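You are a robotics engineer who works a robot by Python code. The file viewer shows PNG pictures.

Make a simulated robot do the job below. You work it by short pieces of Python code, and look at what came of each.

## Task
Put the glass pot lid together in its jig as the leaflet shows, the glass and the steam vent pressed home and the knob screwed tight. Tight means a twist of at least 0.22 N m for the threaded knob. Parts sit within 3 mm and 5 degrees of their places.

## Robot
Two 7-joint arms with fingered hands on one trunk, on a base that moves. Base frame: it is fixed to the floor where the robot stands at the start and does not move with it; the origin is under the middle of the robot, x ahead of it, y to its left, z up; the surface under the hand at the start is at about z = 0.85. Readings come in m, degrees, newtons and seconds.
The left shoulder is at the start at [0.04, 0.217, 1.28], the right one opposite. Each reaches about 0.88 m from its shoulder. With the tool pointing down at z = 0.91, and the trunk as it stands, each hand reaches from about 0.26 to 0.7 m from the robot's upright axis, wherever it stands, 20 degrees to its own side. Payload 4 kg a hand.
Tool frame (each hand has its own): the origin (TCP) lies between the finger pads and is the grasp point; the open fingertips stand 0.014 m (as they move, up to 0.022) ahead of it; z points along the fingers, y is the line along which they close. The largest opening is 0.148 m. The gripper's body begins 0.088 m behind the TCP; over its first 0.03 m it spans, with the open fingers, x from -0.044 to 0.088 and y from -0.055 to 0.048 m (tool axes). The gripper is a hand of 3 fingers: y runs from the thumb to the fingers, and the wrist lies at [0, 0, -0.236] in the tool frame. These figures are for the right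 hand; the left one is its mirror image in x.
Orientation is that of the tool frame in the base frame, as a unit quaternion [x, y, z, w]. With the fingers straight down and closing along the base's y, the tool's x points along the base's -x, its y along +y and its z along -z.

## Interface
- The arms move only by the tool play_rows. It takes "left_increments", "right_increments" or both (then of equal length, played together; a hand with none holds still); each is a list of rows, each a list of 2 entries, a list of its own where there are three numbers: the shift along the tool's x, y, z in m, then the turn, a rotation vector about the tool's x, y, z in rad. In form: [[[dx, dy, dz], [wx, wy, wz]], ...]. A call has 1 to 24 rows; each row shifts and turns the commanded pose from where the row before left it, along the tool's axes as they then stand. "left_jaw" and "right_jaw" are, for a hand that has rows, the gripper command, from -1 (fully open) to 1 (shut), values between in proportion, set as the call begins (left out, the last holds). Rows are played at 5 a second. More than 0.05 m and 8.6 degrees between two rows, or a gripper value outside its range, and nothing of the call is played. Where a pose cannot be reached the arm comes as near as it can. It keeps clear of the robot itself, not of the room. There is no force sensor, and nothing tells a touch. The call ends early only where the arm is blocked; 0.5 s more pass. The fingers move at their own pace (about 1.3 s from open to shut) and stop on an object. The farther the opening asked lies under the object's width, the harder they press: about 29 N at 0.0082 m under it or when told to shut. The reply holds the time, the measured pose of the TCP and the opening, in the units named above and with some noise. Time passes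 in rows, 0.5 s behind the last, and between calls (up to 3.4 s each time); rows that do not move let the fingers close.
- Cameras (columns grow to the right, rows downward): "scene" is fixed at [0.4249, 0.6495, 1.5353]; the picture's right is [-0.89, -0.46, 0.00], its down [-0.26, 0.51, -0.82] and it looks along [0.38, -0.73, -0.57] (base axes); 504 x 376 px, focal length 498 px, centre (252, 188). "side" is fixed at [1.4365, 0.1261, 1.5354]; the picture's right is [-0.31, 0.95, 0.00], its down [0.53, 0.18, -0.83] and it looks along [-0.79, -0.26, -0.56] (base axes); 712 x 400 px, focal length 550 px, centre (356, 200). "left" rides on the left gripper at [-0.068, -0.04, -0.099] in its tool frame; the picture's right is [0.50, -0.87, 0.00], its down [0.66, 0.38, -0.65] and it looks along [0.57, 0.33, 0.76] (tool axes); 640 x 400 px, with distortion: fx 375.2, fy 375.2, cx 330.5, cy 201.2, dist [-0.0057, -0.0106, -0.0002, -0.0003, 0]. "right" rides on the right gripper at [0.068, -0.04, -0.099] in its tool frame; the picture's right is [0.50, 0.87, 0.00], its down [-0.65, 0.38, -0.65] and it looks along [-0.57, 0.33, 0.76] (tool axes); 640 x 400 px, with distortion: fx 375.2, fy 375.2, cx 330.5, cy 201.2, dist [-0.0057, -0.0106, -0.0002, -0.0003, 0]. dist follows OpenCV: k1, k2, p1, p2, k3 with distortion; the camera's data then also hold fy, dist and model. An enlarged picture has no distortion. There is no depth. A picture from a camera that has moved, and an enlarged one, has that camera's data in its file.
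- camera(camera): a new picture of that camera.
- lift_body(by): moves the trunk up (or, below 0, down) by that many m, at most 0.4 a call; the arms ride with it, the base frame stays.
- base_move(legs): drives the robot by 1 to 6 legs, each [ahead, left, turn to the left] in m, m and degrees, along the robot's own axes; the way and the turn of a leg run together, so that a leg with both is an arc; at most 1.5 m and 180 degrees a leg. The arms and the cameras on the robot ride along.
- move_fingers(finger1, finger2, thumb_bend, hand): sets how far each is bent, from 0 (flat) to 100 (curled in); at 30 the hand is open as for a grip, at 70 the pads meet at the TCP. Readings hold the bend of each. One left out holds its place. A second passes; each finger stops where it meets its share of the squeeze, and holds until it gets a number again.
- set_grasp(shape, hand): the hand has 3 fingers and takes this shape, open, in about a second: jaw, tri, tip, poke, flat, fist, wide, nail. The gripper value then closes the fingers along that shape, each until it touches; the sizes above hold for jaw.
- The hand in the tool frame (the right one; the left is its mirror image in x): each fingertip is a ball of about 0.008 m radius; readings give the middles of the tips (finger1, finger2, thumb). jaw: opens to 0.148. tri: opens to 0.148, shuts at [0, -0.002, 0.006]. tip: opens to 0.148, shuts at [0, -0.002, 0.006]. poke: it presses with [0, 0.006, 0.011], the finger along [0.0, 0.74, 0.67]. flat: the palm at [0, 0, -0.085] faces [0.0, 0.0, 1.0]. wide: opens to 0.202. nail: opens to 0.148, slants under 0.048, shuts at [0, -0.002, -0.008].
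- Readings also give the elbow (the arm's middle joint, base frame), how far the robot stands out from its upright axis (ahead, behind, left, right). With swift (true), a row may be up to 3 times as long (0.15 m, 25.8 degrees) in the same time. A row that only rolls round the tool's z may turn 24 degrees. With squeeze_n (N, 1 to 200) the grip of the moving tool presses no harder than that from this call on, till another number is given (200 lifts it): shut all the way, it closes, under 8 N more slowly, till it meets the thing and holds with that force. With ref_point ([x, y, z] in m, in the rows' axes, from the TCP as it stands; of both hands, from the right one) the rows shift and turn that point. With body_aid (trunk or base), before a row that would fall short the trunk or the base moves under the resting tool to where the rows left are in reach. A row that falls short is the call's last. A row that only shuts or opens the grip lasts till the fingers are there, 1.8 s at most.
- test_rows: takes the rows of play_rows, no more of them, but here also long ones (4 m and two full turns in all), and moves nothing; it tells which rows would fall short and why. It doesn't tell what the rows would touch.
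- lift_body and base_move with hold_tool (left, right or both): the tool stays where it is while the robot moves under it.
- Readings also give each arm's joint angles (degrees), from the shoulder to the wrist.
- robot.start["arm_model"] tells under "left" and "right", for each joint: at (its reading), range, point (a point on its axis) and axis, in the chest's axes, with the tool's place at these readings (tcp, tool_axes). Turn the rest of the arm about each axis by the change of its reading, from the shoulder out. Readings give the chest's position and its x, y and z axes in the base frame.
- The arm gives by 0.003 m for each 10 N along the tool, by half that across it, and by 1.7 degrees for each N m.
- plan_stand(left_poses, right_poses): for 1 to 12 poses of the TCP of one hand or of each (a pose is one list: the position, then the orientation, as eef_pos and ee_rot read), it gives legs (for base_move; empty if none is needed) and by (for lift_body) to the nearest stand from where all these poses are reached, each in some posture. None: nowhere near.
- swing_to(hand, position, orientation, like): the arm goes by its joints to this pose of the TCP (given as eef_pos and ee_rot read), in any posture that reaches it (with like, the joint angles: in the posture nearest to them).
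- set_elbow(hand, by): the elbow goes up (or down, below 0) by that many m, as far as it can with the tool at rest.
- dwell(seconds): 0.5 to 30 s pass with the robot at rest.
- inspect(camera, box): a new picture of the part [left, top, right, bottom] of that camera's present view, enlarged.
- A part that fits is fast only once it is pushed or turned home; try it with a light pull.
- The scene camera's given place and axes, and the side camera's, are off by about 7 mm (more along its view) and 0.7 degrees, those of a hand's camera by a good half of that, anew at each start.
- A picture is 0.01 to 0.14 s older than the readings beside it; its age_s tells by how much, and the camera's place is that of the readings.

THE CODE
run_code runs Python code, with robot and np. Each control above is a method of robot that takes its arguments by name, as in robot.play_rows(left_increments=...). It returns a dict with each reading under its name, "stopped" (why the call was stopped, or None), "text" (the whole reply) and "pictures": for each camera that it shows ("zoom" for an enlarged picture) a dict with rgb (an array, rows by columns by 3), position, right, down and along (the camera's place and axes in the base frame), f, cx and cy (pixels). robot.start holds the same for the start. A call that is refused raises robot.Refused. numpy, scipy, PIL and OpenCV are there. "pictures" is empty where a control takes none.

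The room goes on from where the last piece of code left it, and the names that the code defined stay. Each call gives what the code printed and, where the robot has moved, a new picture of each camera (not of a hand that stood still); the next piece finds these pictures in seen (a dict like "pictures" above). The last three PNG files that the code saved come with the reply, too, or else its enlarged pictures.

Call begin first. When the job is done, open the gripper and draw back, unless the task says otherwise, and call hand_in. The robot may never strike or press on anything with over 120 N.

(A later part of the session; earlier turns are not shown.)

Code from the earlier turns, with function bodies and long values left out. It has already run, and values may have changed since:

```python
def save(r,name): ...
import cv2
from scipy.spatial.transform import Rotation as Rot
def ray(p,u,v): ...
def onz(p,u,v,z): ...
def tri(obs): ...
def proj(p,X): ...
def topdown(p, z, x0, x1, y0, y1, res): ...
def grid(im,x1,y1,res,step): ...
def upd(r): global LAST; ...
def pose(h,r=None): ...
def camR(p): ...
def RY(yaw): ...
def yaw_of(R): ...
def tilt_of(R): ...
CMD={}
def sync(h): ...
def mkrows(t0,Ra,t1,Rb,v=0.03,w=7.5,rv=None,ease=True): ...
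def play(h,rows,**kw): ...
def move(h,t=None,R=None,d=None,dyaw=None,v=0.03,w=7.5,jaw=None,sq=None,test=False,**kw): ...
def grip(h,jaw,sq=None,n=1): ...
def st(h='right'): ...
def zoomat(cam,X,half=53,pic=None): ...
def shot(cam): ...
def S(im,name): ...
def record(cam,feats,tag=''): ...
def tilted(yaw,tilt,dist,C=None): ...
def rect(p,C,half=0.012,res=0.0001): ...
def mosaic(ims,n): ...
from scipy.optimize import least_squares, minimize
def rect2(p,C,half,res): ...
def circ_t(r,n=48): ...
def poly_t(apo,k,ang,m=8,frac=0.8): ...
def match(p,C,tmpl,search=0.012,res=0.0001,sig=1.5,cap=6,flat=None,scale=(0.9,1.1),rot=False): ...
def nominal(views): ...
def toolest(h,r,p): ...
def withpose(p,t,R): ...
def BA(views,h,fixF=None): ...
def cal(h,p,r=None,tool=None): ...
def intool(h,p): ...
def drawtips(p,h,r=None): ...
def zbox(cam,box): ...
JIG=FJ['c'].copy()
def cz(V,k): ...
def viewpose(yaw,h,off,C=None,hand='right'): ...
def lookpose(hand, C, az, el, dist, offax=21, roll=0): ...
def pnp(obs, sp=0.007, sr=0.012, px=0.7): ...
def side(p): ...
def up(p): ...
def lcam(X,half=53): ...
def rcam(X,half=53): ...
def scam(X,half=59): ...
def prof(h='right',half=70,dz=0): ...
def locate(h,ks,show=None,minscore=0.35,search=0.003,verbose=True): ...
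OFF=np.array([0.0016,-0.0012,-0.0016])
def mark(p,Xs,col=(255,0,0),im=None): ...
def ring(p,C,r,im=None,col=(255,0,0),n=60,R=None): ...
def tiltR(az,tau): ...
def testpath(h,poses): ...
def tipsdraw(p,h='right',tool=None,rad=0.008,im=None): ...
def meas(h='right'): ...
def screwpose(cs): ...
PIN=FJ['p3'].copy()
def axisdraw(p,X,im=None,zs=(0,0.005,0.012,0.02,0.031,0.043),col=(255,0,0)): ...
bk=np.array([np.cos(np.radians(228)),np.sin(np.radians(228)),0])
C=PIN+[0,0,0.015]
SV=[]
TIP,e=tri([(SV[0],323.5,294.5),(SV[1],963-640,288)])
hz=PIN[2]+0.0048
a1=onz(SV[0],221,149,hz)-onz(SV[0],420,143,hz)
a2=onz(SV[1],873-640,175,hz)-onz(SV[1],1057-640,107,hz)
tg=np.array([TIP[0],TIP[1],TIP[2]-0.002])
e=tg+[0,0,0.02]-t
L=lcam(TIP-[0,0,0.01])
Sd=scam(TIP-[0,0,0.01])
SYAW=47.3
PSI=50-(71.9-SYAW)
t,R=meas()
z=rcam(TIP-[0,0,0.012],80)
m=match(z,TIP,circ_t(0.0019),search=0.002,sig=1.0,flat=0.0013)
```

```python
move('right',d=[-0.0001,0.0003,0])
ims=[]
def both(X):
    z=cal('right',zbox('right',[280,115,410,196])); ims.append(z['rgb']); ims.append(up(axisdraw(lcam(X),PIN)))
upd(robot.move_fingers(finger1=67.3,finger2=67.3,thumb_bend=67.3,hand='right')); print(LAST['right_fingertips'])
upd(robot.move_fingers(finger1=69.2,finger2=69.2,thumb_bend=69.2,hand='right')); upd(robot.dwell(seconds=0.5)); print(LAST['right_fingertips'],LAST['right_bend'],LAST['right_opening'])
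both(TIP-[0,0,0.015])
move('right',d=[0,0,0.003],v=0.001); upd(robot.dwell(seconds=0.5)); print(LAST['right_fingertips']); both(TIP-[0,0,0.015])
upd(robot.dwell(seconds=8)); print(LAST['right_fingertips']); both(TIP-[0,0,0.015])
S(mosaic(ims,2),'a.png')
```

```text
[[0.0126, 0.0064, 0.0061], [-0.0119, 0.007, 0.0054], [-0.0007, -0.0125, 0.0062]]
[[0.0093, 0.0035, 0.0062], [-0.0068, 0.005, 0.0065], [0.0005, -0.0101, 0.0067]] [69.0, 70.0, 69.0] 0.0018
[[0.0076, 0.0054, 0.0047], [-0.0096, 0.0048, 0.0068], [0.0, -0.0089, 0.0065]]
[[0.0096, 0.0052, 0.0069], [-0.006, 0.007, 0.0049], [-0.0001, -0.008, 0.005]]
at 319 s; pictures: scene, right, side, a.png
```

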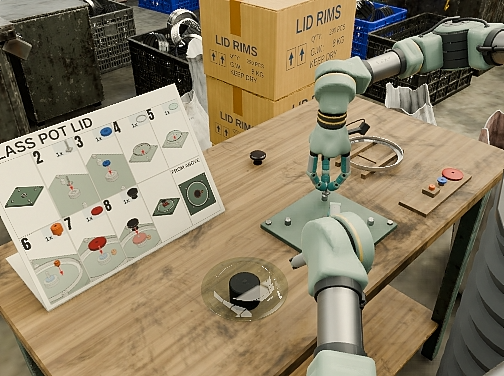

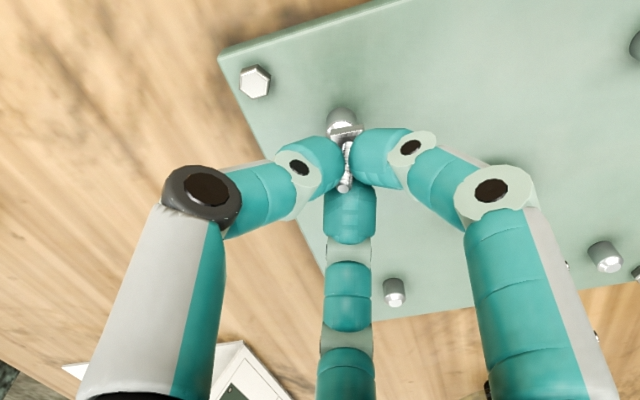

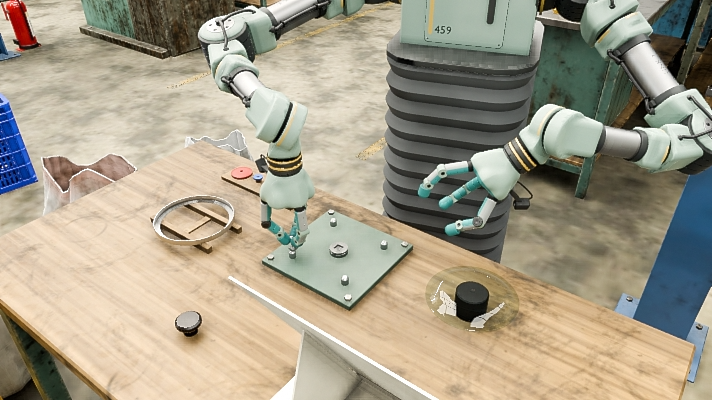

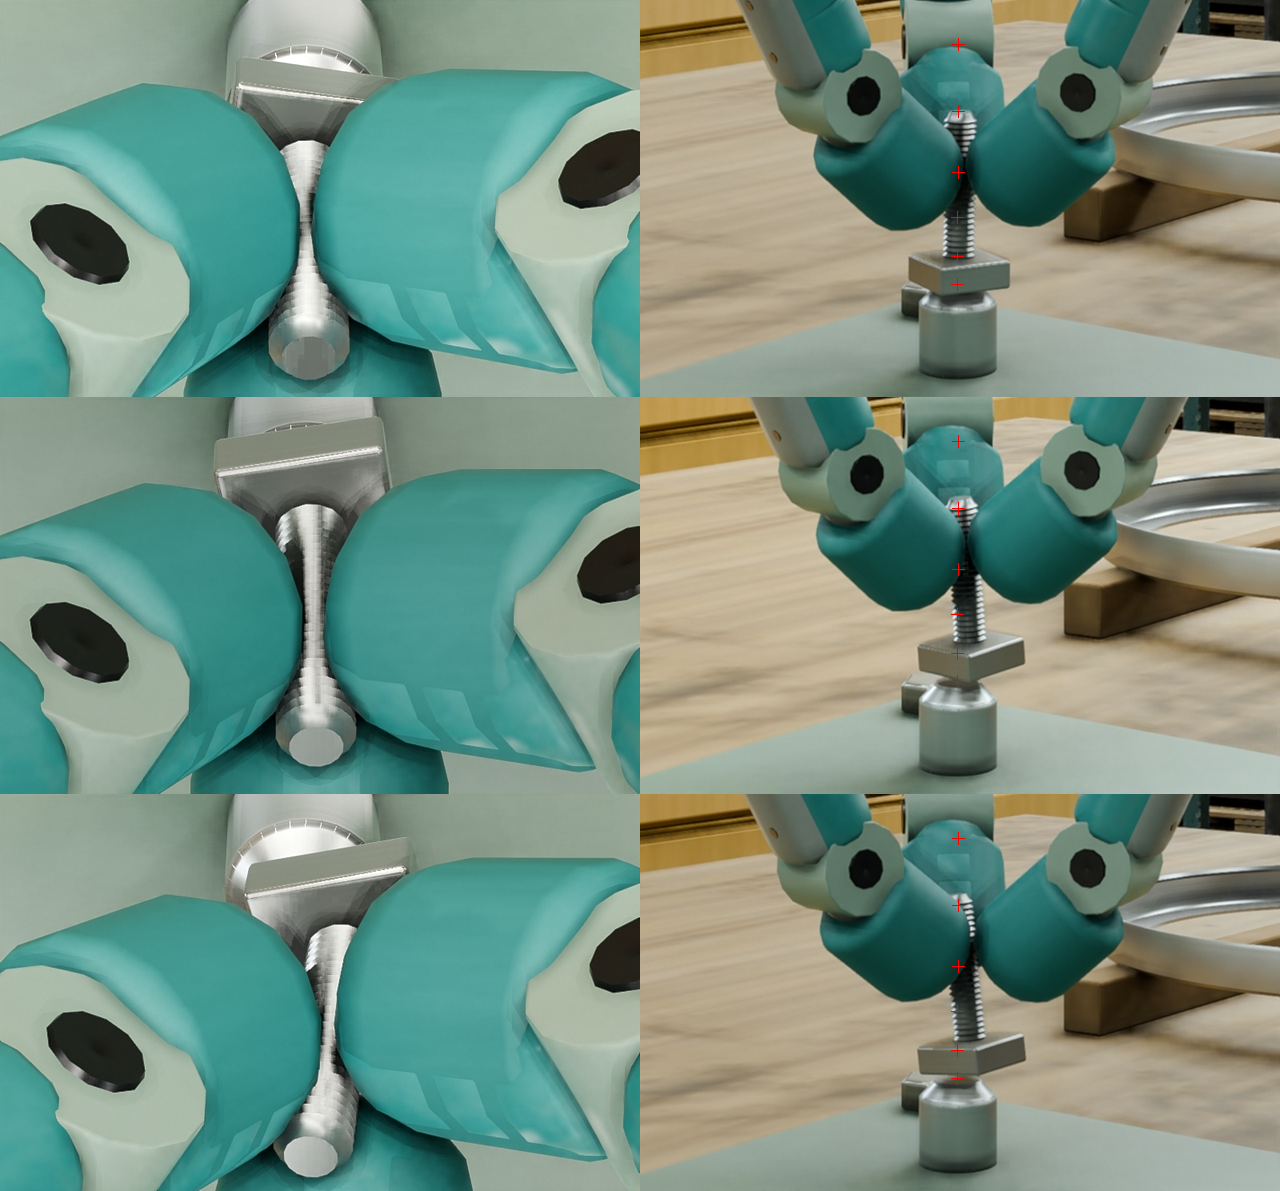

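```python
L=lcam(PIN+[0,0,0.012]); S(up(axisdraw(L,PIN)),'a.png'); Sd=scam(PIN+[0,0,0.012]); S(axisdraw(Sd,PIN),'b.png')
S(zbox('right',[280,115,410,196]),'c.png')
```

```text
at 319 s; pictures: a.png, b.png, c.png
```

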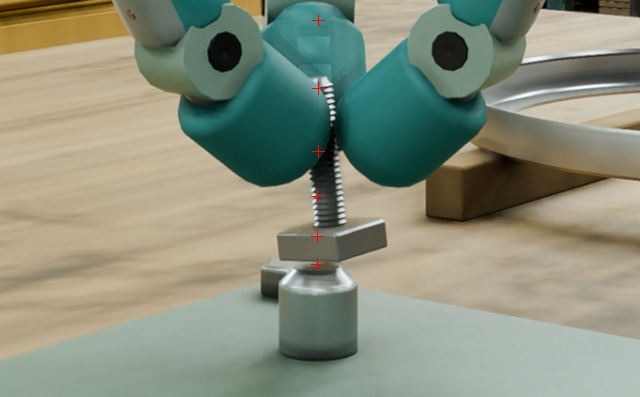

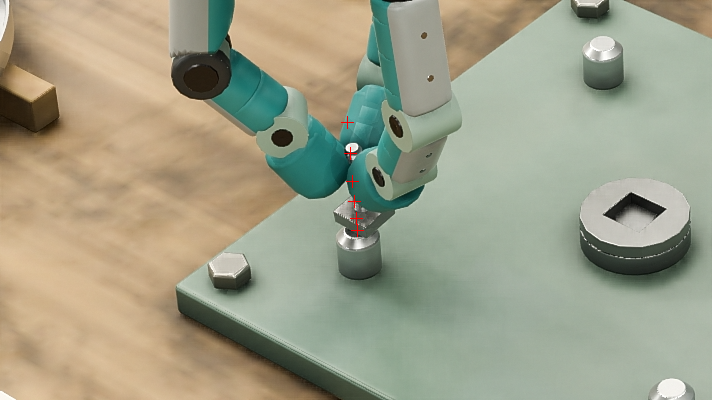

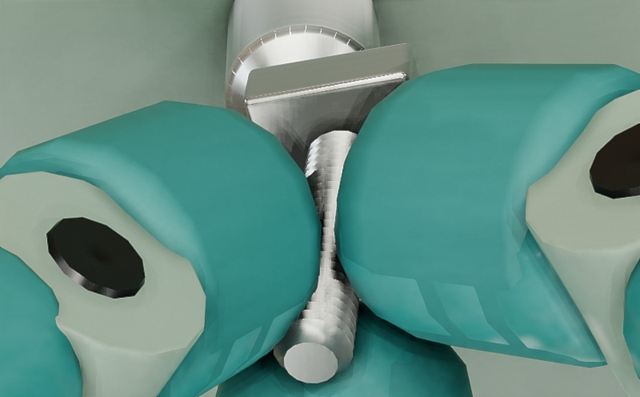

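```python
dd=np.array([np.cos(np.radians(153)),np.sin(np.radians(153)),0])
move('right',d=-dd*0.0024+[0,0,-0.002],v=0.004)
upd(robot.move_fingers(finger1=68,finger2=68,thumb_bend=68,hand='right')); print(LAST['right_fingertips'])
ims=[]
def three(X=None):
    X=PIN+[0,0,0.012] if X is None else X
    ims.append(up(axisdraw(lcam(X),AXP))); ims.append(axisdraw(scam(X),AXP)[:397,36:676]); ims.append(zbox('right',[280,115,410,196])['rgb'])
AXP=PIN
three(); S(mosaic(ims,3),'a.png')
```

```text
[[0.0098, 0.0063, 0.0051], [-0.0118, 0.0079, 0.0063], [-0.0001, -0.0118, 0.006]]
at 320 s; pictures: scene, right, side, a.png
```

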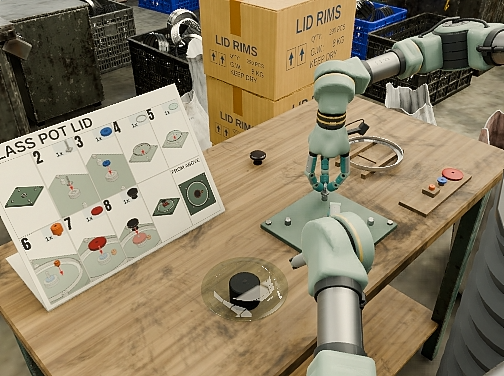

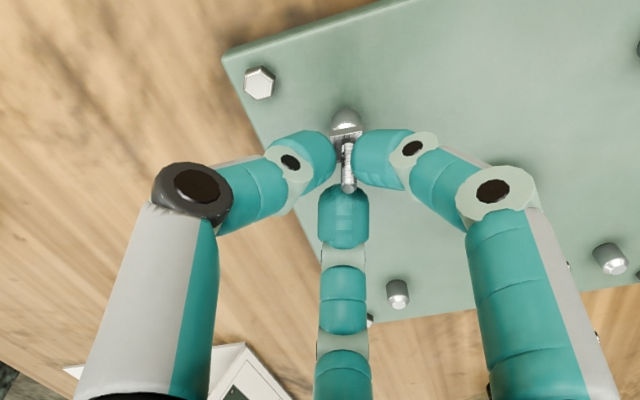

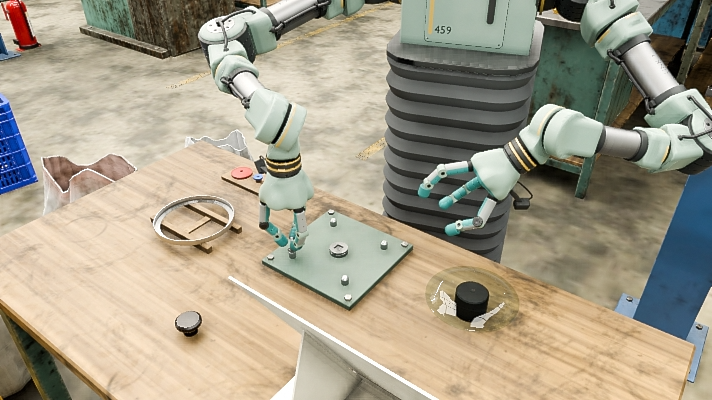

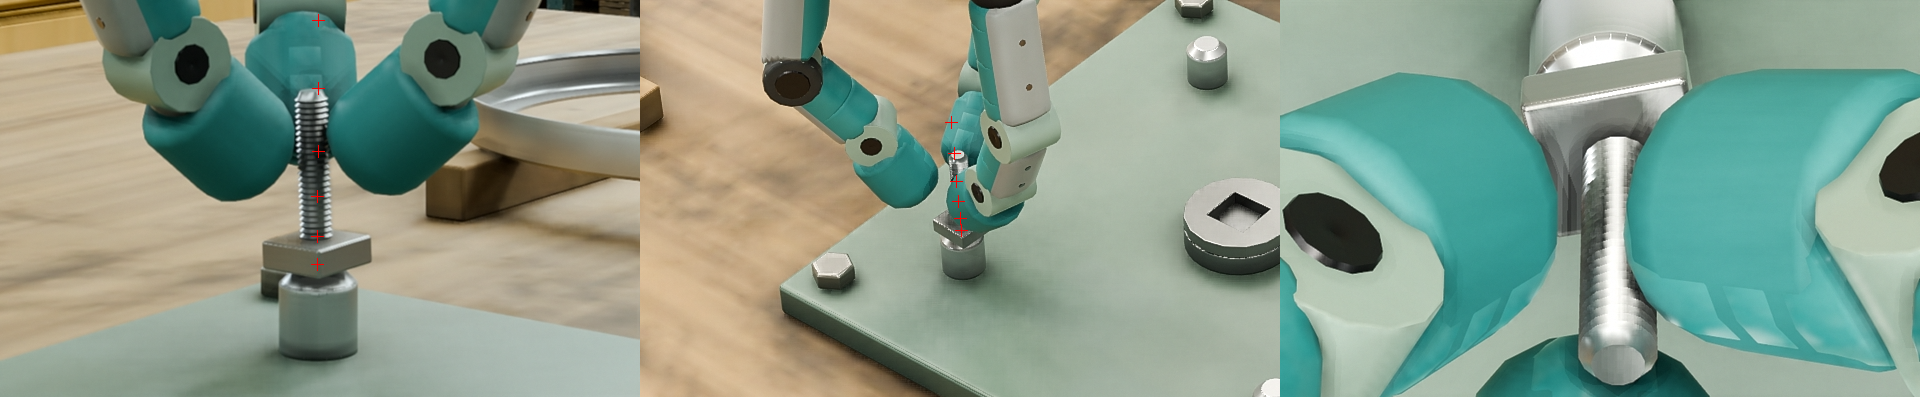

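```python
move('right',d=dd*0.0014,v=0.002)
ims=[]
def watch(n=5):
    A=[]
    for i in range(n):
        upd(robot.dwell(seconds=0.5)); A.append(np.array(LAST['right_fingertips']))
    A=np.array(A)*1000
    print(' r',np.linalg.norm(A[-1][:,:2],axis=1).round(1),'z',A[-1][:,2],'spread',np.ptp(A,axis=0).max().round(1))
watch(2); three()
upd(robot.move_fingers(finger1=68.5,finger2=68.5,thumb_bend=68.5,hand='right')); watch(); three()
S(mosaic(ims,3),'a.png')
```

```text
r [11.7 12.3 11.8] z [5.1 5.4 6. ] spread 0.0
 r [11.7 12.3 11.8] z [5.1 5.4 6. ] spread 0.0
at 326 s; pictures: scene, side, a.png
```

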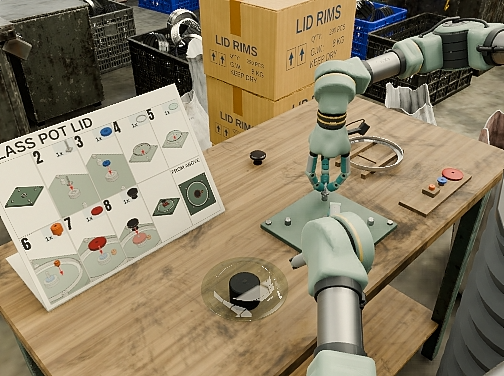

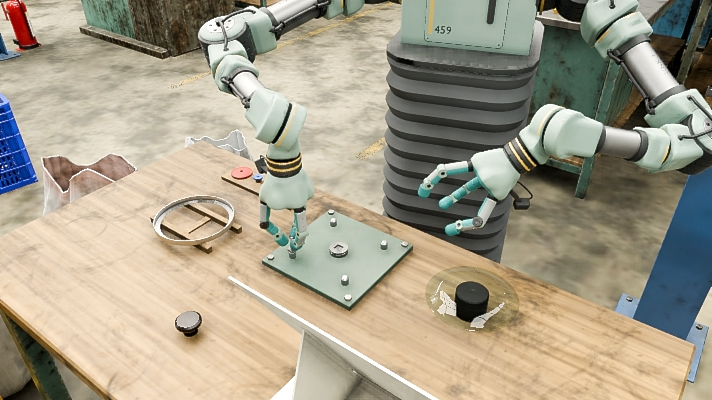

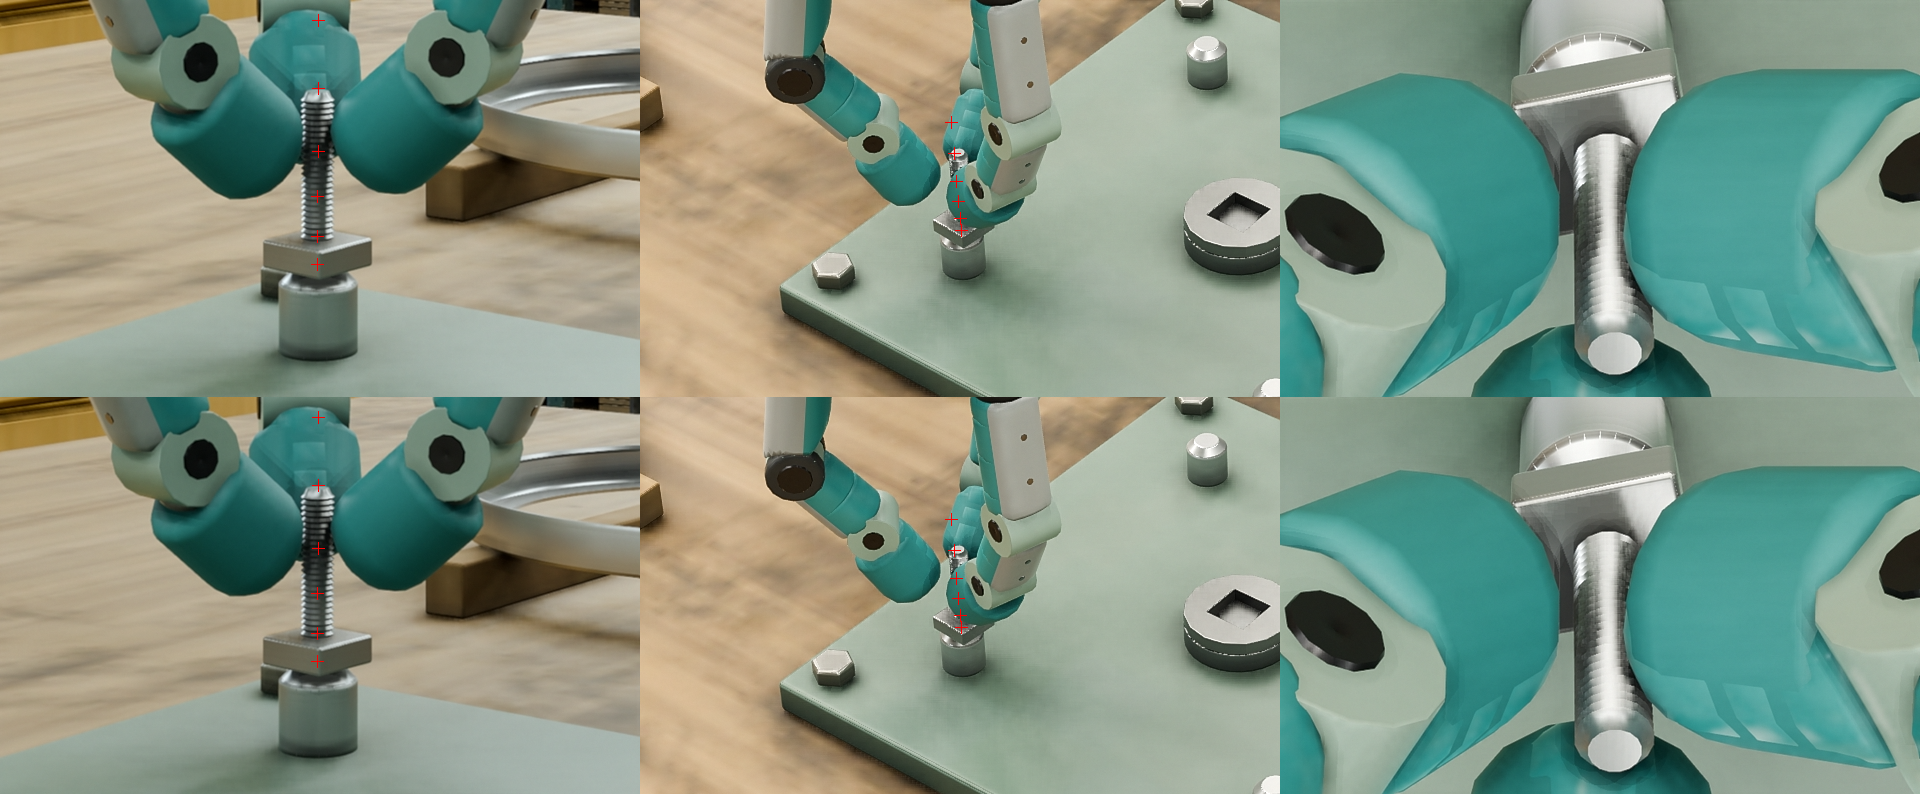

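```python
ims=[]
def fing(b,h='right'): return upd(robot.move_fingers(finger1=b,finger2=b,thumb_bend=b,hand=h))
fing(66)
t,R=meas(); z=rcam(TIP-[0,0,0.012],80); m=match(z,TIP,circ_t(0.0019),search=0.003,sig=1.0,flat=0.0013); e=m['X']-z['tool'][0]; print(e*1000,m['score'])
if m['score']>0.7: move('right',d=[e[0],e[1],0])
fing(68.6); watch(); three()
move('right',d=[0,0,0.0025],v=0.001); watch(); three()
S(mosaic(ims,3),'a.png')
```

```text
[ 1.2606 -2.9732  1.3667] 0.3271496707656722
 r [11.7 11.9 12. ] z [6.1 6.3 5.8] spread 0.0
 r [11.7 11.9 12. ] z [6.1 6.3 5.8] spread 0.0
at 335 s; pictures: scene, side, a.png
```

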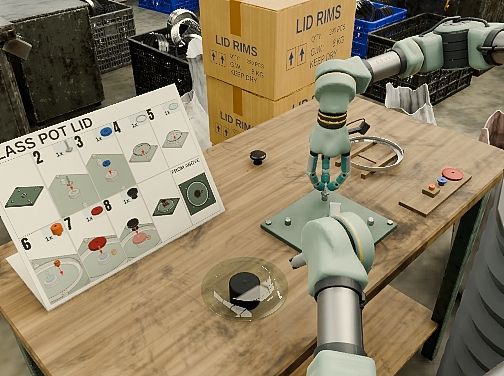

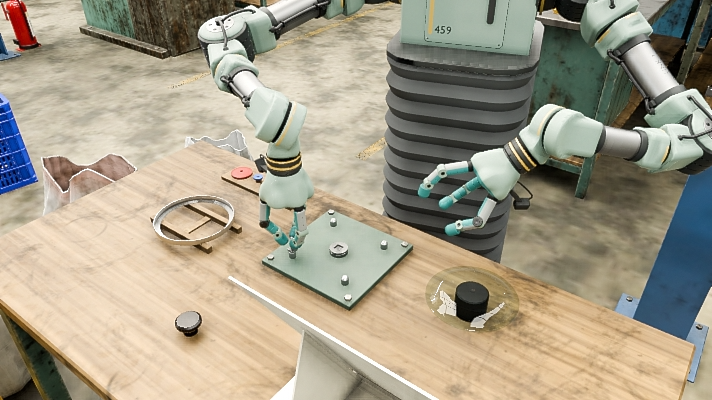

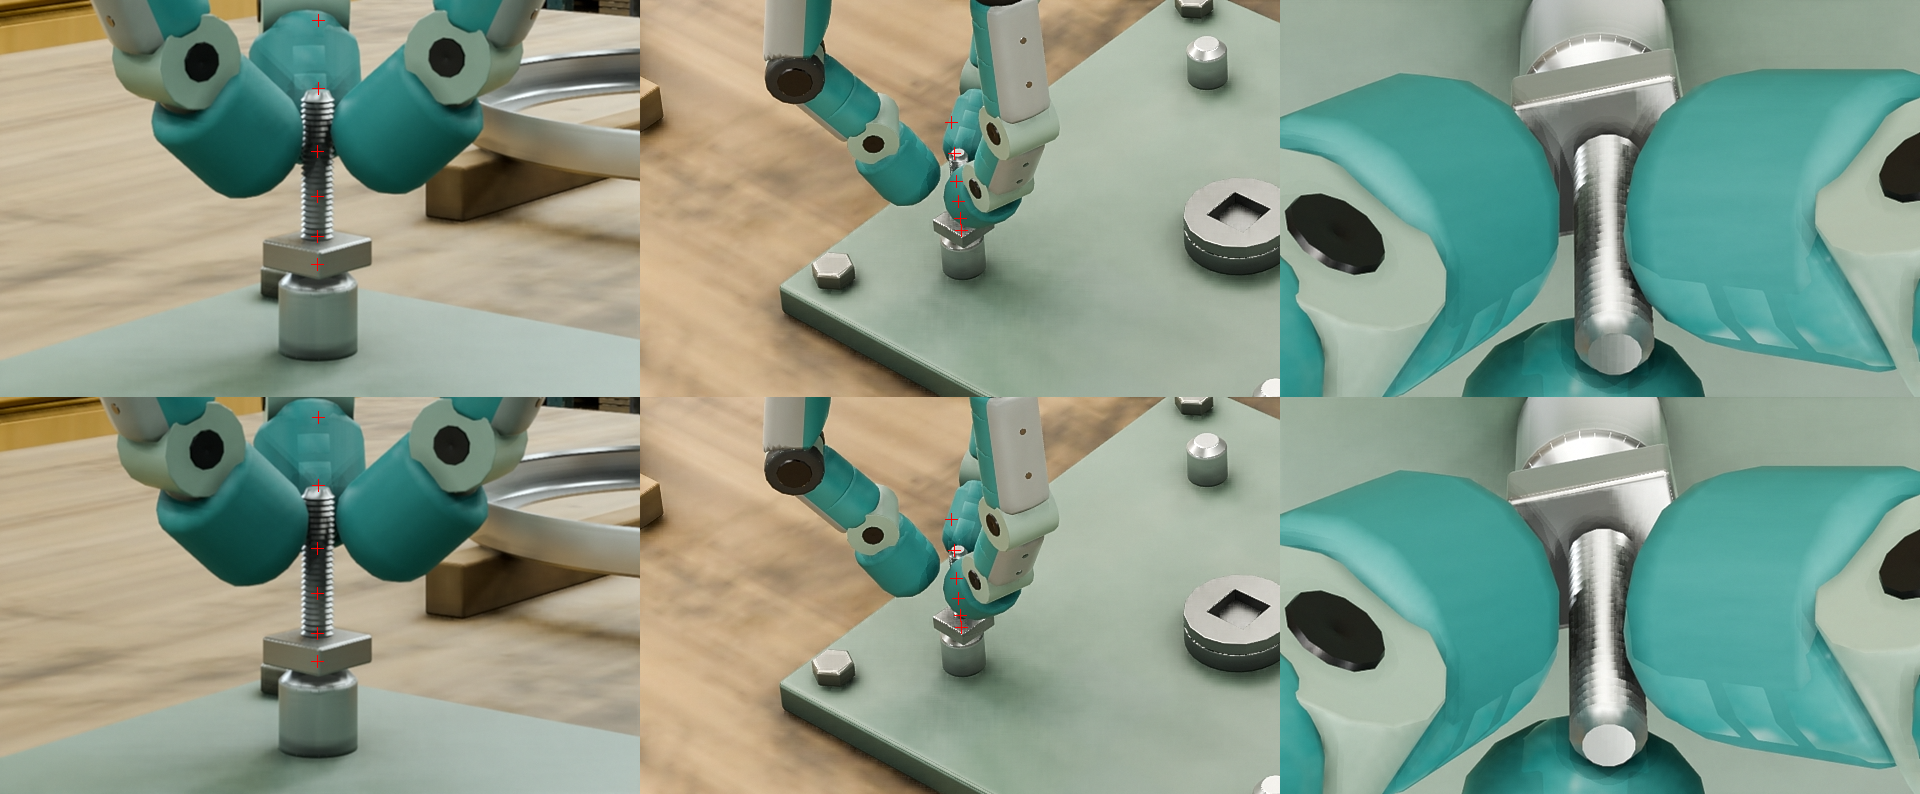

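```python
ims=[]
move('right',d=[0,0,-0.0025],v=0.002)
fing(65)
grip('right',0.78,sq=200); watch(2)
t,R=meas(); z=rcam(TIP-[0,0,0.012],80); S(mark(z,[t+R.apply([0,0,k]) for k in (t[2]-TIP[2],0.006,t[2]-hz)]),'b.png'); st()
grip('right',0.93); watch(); three()
move('right',d=[0,0,0.0025],v=0.001); watch(); three()
S(mosaic(ims,3),'a.png')
```

```text
r [16.3 16.1 15.5] z [6.1 6.5 5.6] spread 0.0
right pos [ 0.707  -0.2449  0.9067] yaw 25.3 tilt [-0.14  0.09] meas-cmd mm [-1.8  0.1  1.3] rot [ 0.09  0.14 -0.11] open 0.0163 J [73.2, 39.1, -87.7, 90.2, -133.1, 98.1, 86.7] clk 338.2
 r [8.1 7.9 9. ] z [4.1 4.2 3.7] spread 1.5
 r [8.1 7.9 7.5] z [4.1 4.2 4.3] spread 0.0
at 346 s; pictures: scene, side, b.png, a.png
```

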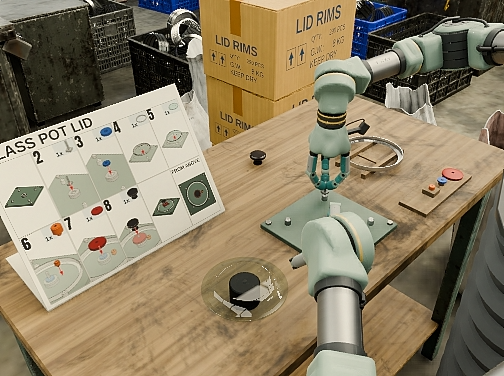

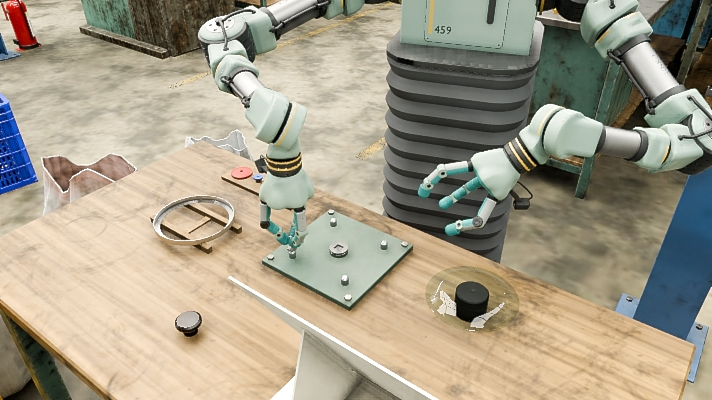

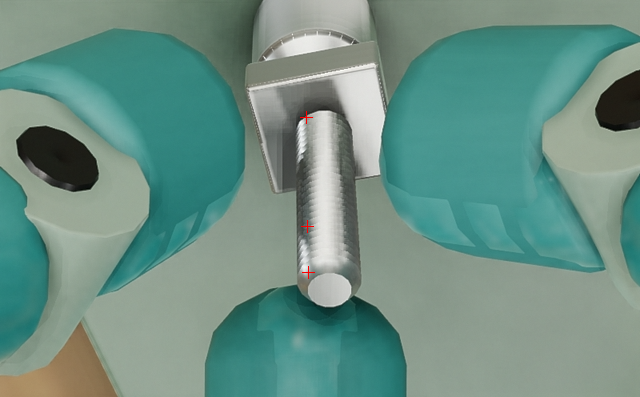

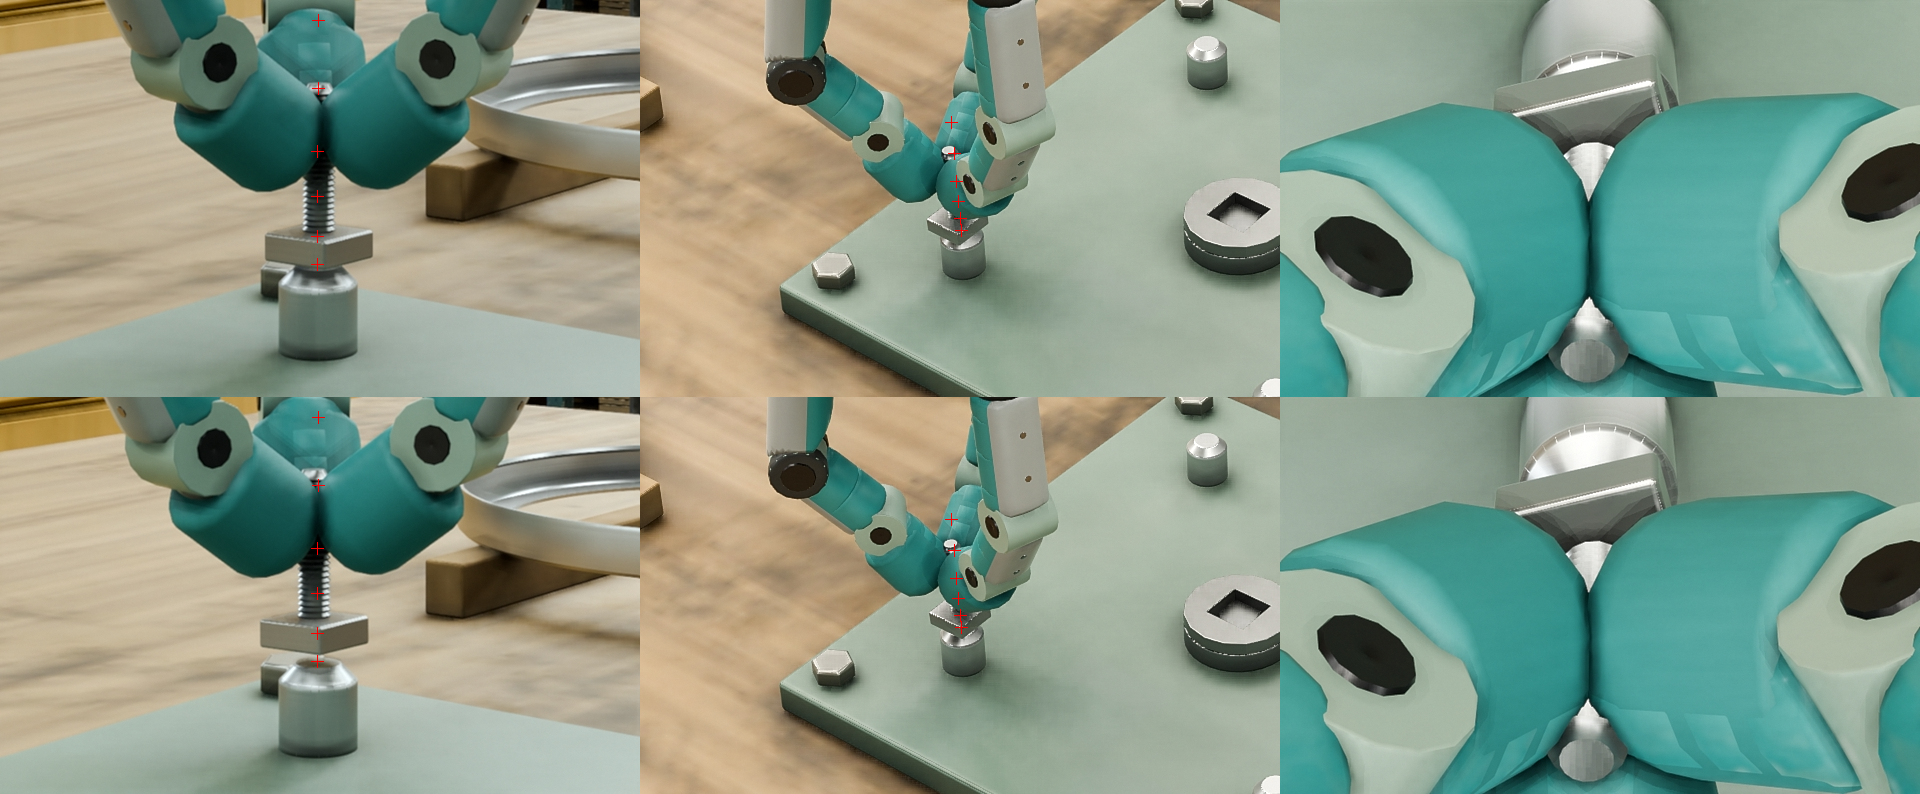

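```python
ims=[]
upd(robot.dwell(seconds=7)); watch(2); three(); print(LAST['right_fingertips'],LAST['right_opening'])
S(mosaic(ims,3),'a.png')
```

```text
r [8.1 7.9 9.1] z [4.1 4.2 3.9] spread 0.0
[[0.0071, 0.004, 0.0041], [-0.0066, 0.0044, 0.0042], [0.0002, -0.0091, 0.0039]] 0.0074
at 354 s; pictures: scene, side, a.png
```

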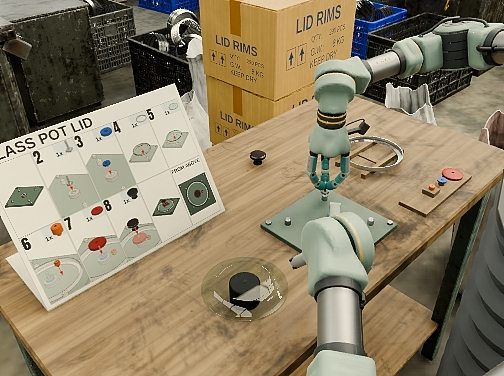

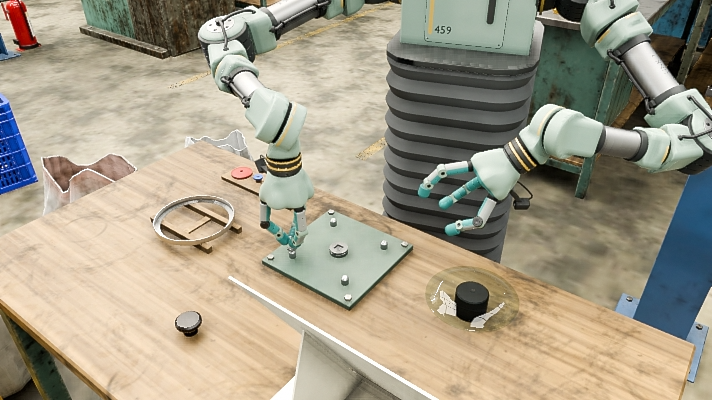

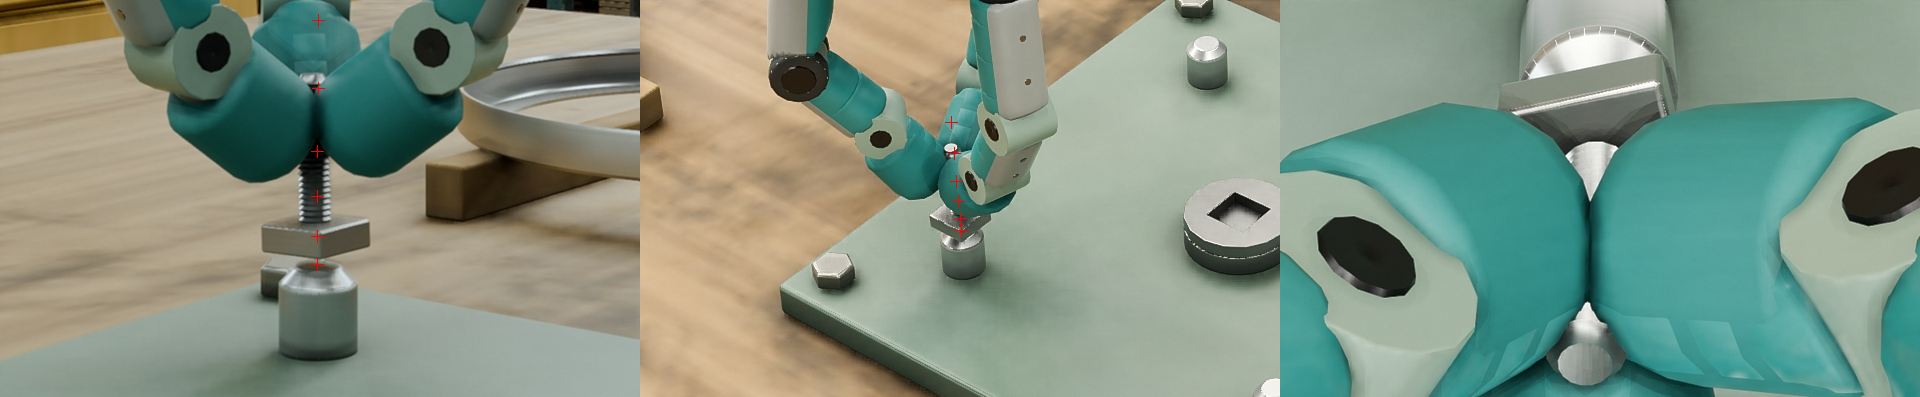

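```python
z=cal('right',zbox('right',[280,115,410,196]))
a=onz(z,230,111,0.885)-onz(z,383,84,0.885); ya=np.degrees(np.arctan2(a[1],a[0]))%90; print('head yaw',ya)
dy=(71.9-ya+45)%90-45; print(dy)
t,R=meas()
move('right',d=[JIG[0]-t[0],JIG[1]-t[1],0.0005],dyaw=dy,v=0.008,w=4)
t,R=meas(); st(); print((t-JIG)*1000,LAST['right_fingertips'])
AXP=JIG
L=lcam(JIG+[0,0,0.008]); Sd=scam(JIG+[0,0,0.008]); z=cal('right',zbox('right',[285,95,400,167]))
S(up(L),'a.png'); S(Sd,'b.png'); S(z,'c.png')
```

```text
head yaw 66.96392820154298
4.9360717984570215
right pos [ 0.666  -0.1628  0.9106] yaw 30.3 tilt [-0.36  0.02] meas-cmd mm [-1.6  2.5  2.2] rot [ 0.02  0.36 -0.07] open 0.0074 J [74.1, 32.6, -90.4, 99.6, -135.8, 100.6, 96.5] clk 358.0
[-0.4442  1.3447 36.5952] [[0.0071, 0.004, 0.0041], [-0.0066, 0.0044, 0.0042], [0.0002, -0.0091, 0.0039]]
at 358 s; pictures: scene, right, side, a.png, b.png, c.png
```

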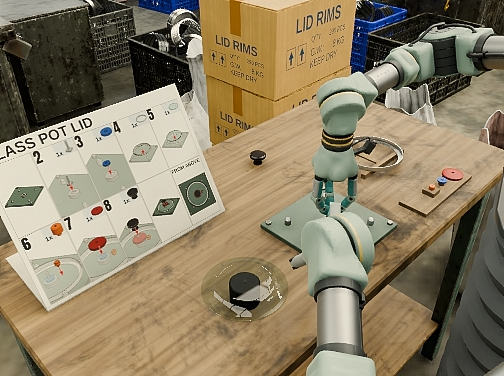

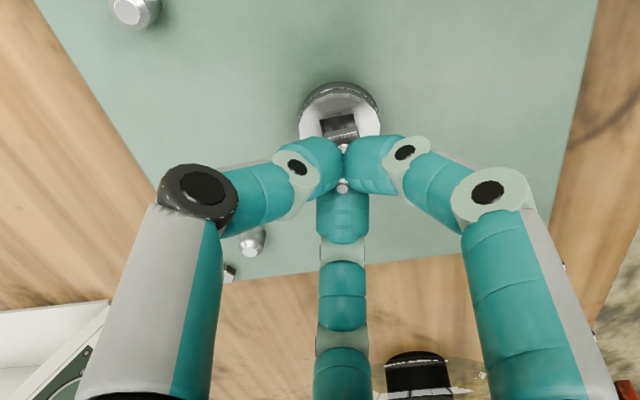

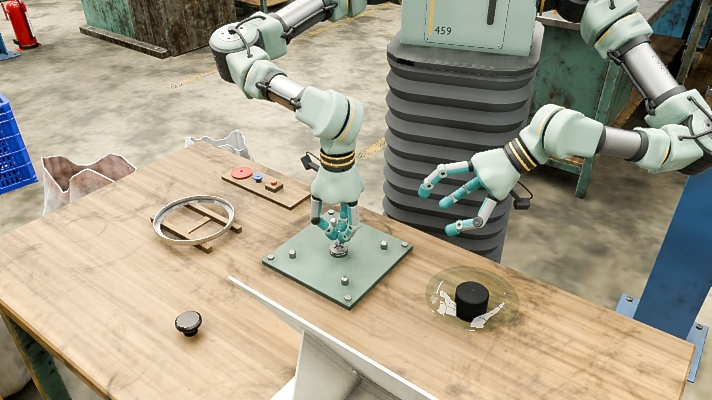

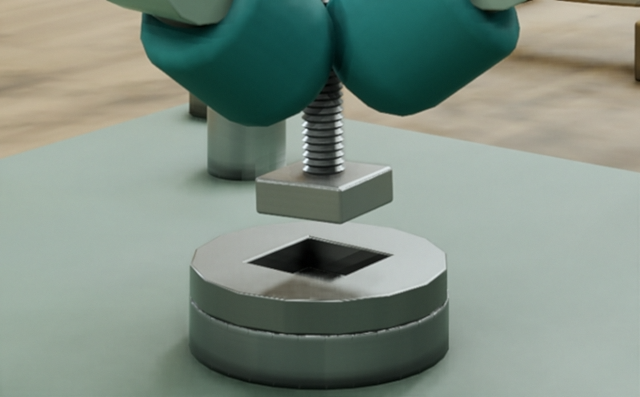

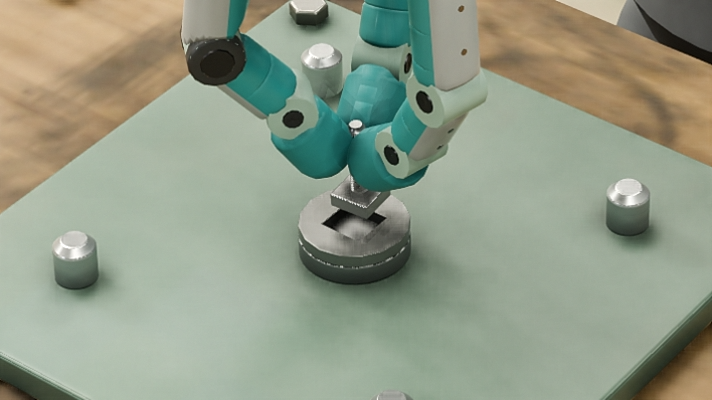

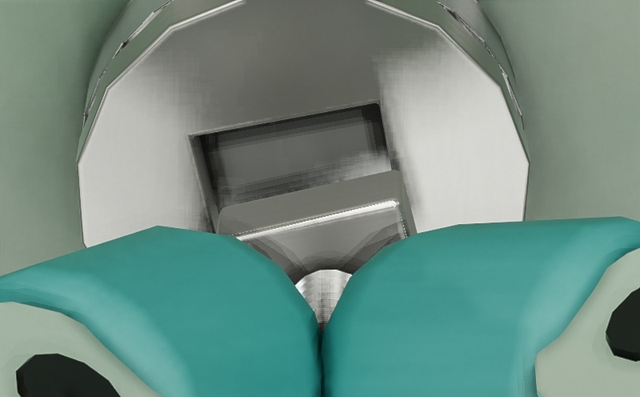

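```python
def crop(p,X,hw=110,hh=70,s=3,flip=False):
    u,v=proj(p,X)[0]; H,W=p['rgb'].shape[:2]
    M=np.array([[s,0,hw*s-u*s],[0,s,hh*s-v*s]],float)
    q=dict(p); q['rgb']=cv2.warpAffine(p['rgb'],M,(2*hw*s,2*hh*s),flags=cv2.INTER_CUBIC)
    q['f']=p['f']*s; q['cx']=p['cx']*s+M[0,2]; q['cy']=p['cy']*s+M[1,2]; q.pop('fy',None); q.pop('dist',None)
    if flip:
        q['rgb']=q['rgb'][::-1,::-1].copy(); q['right']=-q['right']; q['down']=-q['down']; q['cx']=2*hw*s-1-q['cx']; q['cy']=2*hh*s-1-q['cy']
    return q
def sqc(C,half,yaw,R=None):
    a=np.radians(yaw+45+90*np.arange(4)); P=np.stack([np.cos(a),np.sin(a),0*a],1)*half*np.sqrt(2)
    return P+C
PC=sqc(JIG,0.0072,-18.1)
Q=[crop(L,JIG+[0,0,0.006],flip=True),crop(Sd,JIG+[0,0,0.006],55,35,6),crop(z,JIG+[0,0,0.004],165,105,2)]
def lab(p,Xs,im=None,col=(255,0,0)):
    im=mark(p,Xs,col,im)
    for i,(u,v) in enumerate(proj(p,Xs)): cv2.putText(im,str(i),(int(u)+6,int(v)-6),0,0.45,col,1)
    return im
for q,n in zip(Q,'abc'): S(lab(q,PC),n+'.png')
```

```text
at 358 s; pictures: a.png, b.png, c.png
```

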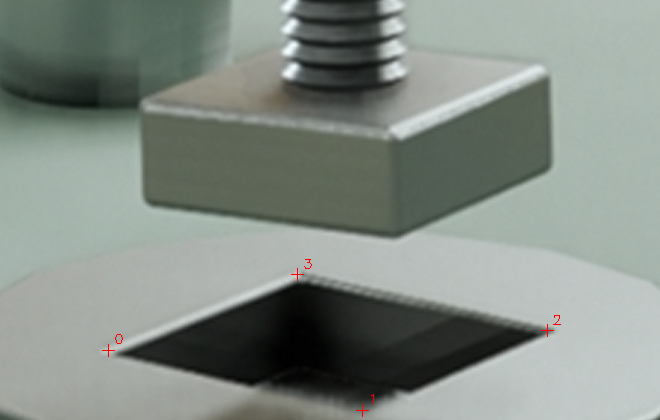

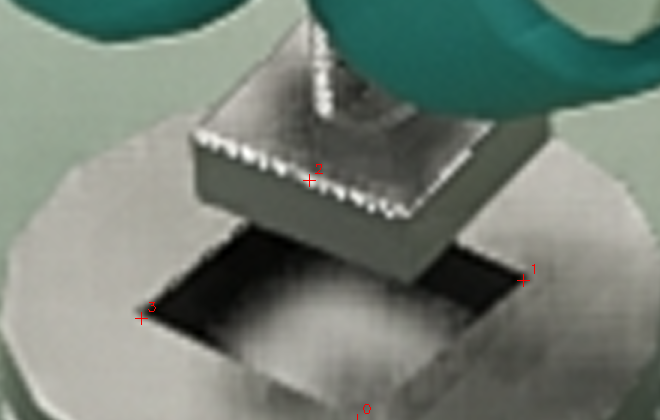

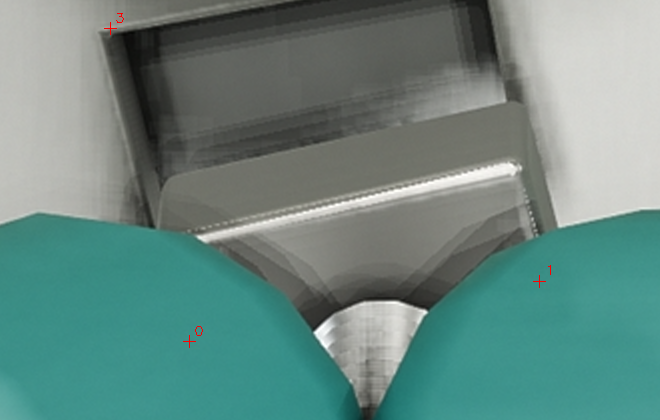

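```python
def headpts(x):
    R=Rot.from_rotvec([x[3],x[4],0])*Rot.from_euler('z',x[5]); a=np.radians(-18.1+45+90*np.arange(4))
    B=np.stack([np.cos(a),np.sin(a),0*a],1)*x[6]*np.sqrt(2)
    return JIG+x[:3]+R.apply(np.vstack([B,B+[0,0,x[7]]]))
def fithead(obs):
    def res(x):
        P=headpts(x); return np.concatenate([(proj(q,P[i])[0]+off-uv) for q,off,d in obs for i,uv in d.items()])
    o=least_squares(res,[0,0,0.006,0,0,0,0.00685,0.0049],x_scale=[1e-3]*3+[0.1]*3+[1e-3]*2)
    x=o.x; print('base offset mm',x[:3]*1000,'lean deg',np.degrees(x[3:5]),'yaw',np.degrees(x[5]),'half,thick',x[6:]*1000,'res',np.abs(o.fun).max()); return x
x=fithead([(Q[0],np.array([2,2]),{0:(143,206),1:(398,238),2:(553,168),4:(141,100),5:(392,136),6:(550,66)}),
 (Q[1],np.array([2,-3]),{3:(196,198),0:(409,286),1:(552,137),7:(192,133),4:(405,216)}),
 (Q[2],np.array([-6,3]),{3:(166,178),2:(521,99),6:(519,167)})])
```

```text
base offset mm [-1.5411  1.9646  7.8831] lean deg [0.4358 2.4233] yaw 3.7199177187258723 half,thick [6.7391 4.6067] res 3.697847894186566
at 358 s; pictures: none, as the robot has not moved
```

```python
def adjust(h,point,dR,dpos,v=0.003,w=2):
    # turn about a world point (as measured) by dR and shift it by dpos
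    t,R=pose(h); tc,Rc=CMD[h]
    d=(point+dR.apply(t-point))-t+np.array(dpos)
    return move(h,tc+d,dR*Rc,v=v,w=w)
Rh=Rot.from_rotvec([x[3],x[4],0])*Rot.from_euler('z',x[5])
adjust('right',JIG+x[:3],Rh.inv(),[-x[0],-x[1],0.003-x[2]])
def look3():
    global Q
    upd(robot.dwell(seconds=0.5)); st(); print(LAST['right_fingertips'])
    L=lcam(JIG+[0,0,0.008]); Sd=scam(JIG+[0,0,0.008]); z=cal('right',zbox('right',[285,95,400,167]))
    Q=[crop(L,JIG+[0,0,0.003],flip=True),crop(Sd,JIG+[0,0,0.002],55,35,6),crop(z,JIG+[0,0,0.0],165,105,2)]
    for q,n in zip(Q,'abc'): S(lab(q,PC),n+'.png')
look3()
```

```text
right pos [ 0.666  -0.1647  0.9044] yaw 26.6 tilt [ 2.13 -0.56] meas-cmd mm [-1.9  2.4  0.8] rot [ 0.04  0.26 -0.02] open 0.0074 J [73.0, 33.1, -90.3, 101.5, -139.3, 100.3, 102.1] clk 359.8
[[0.0071, 0.004, 0.0041], [-0.0066, 0.0044, 0.0042], [0.0002, -0.0091, 0.0039]]
at 360 s; pictures: scene, right, side, a.png, b.png, c.png
```

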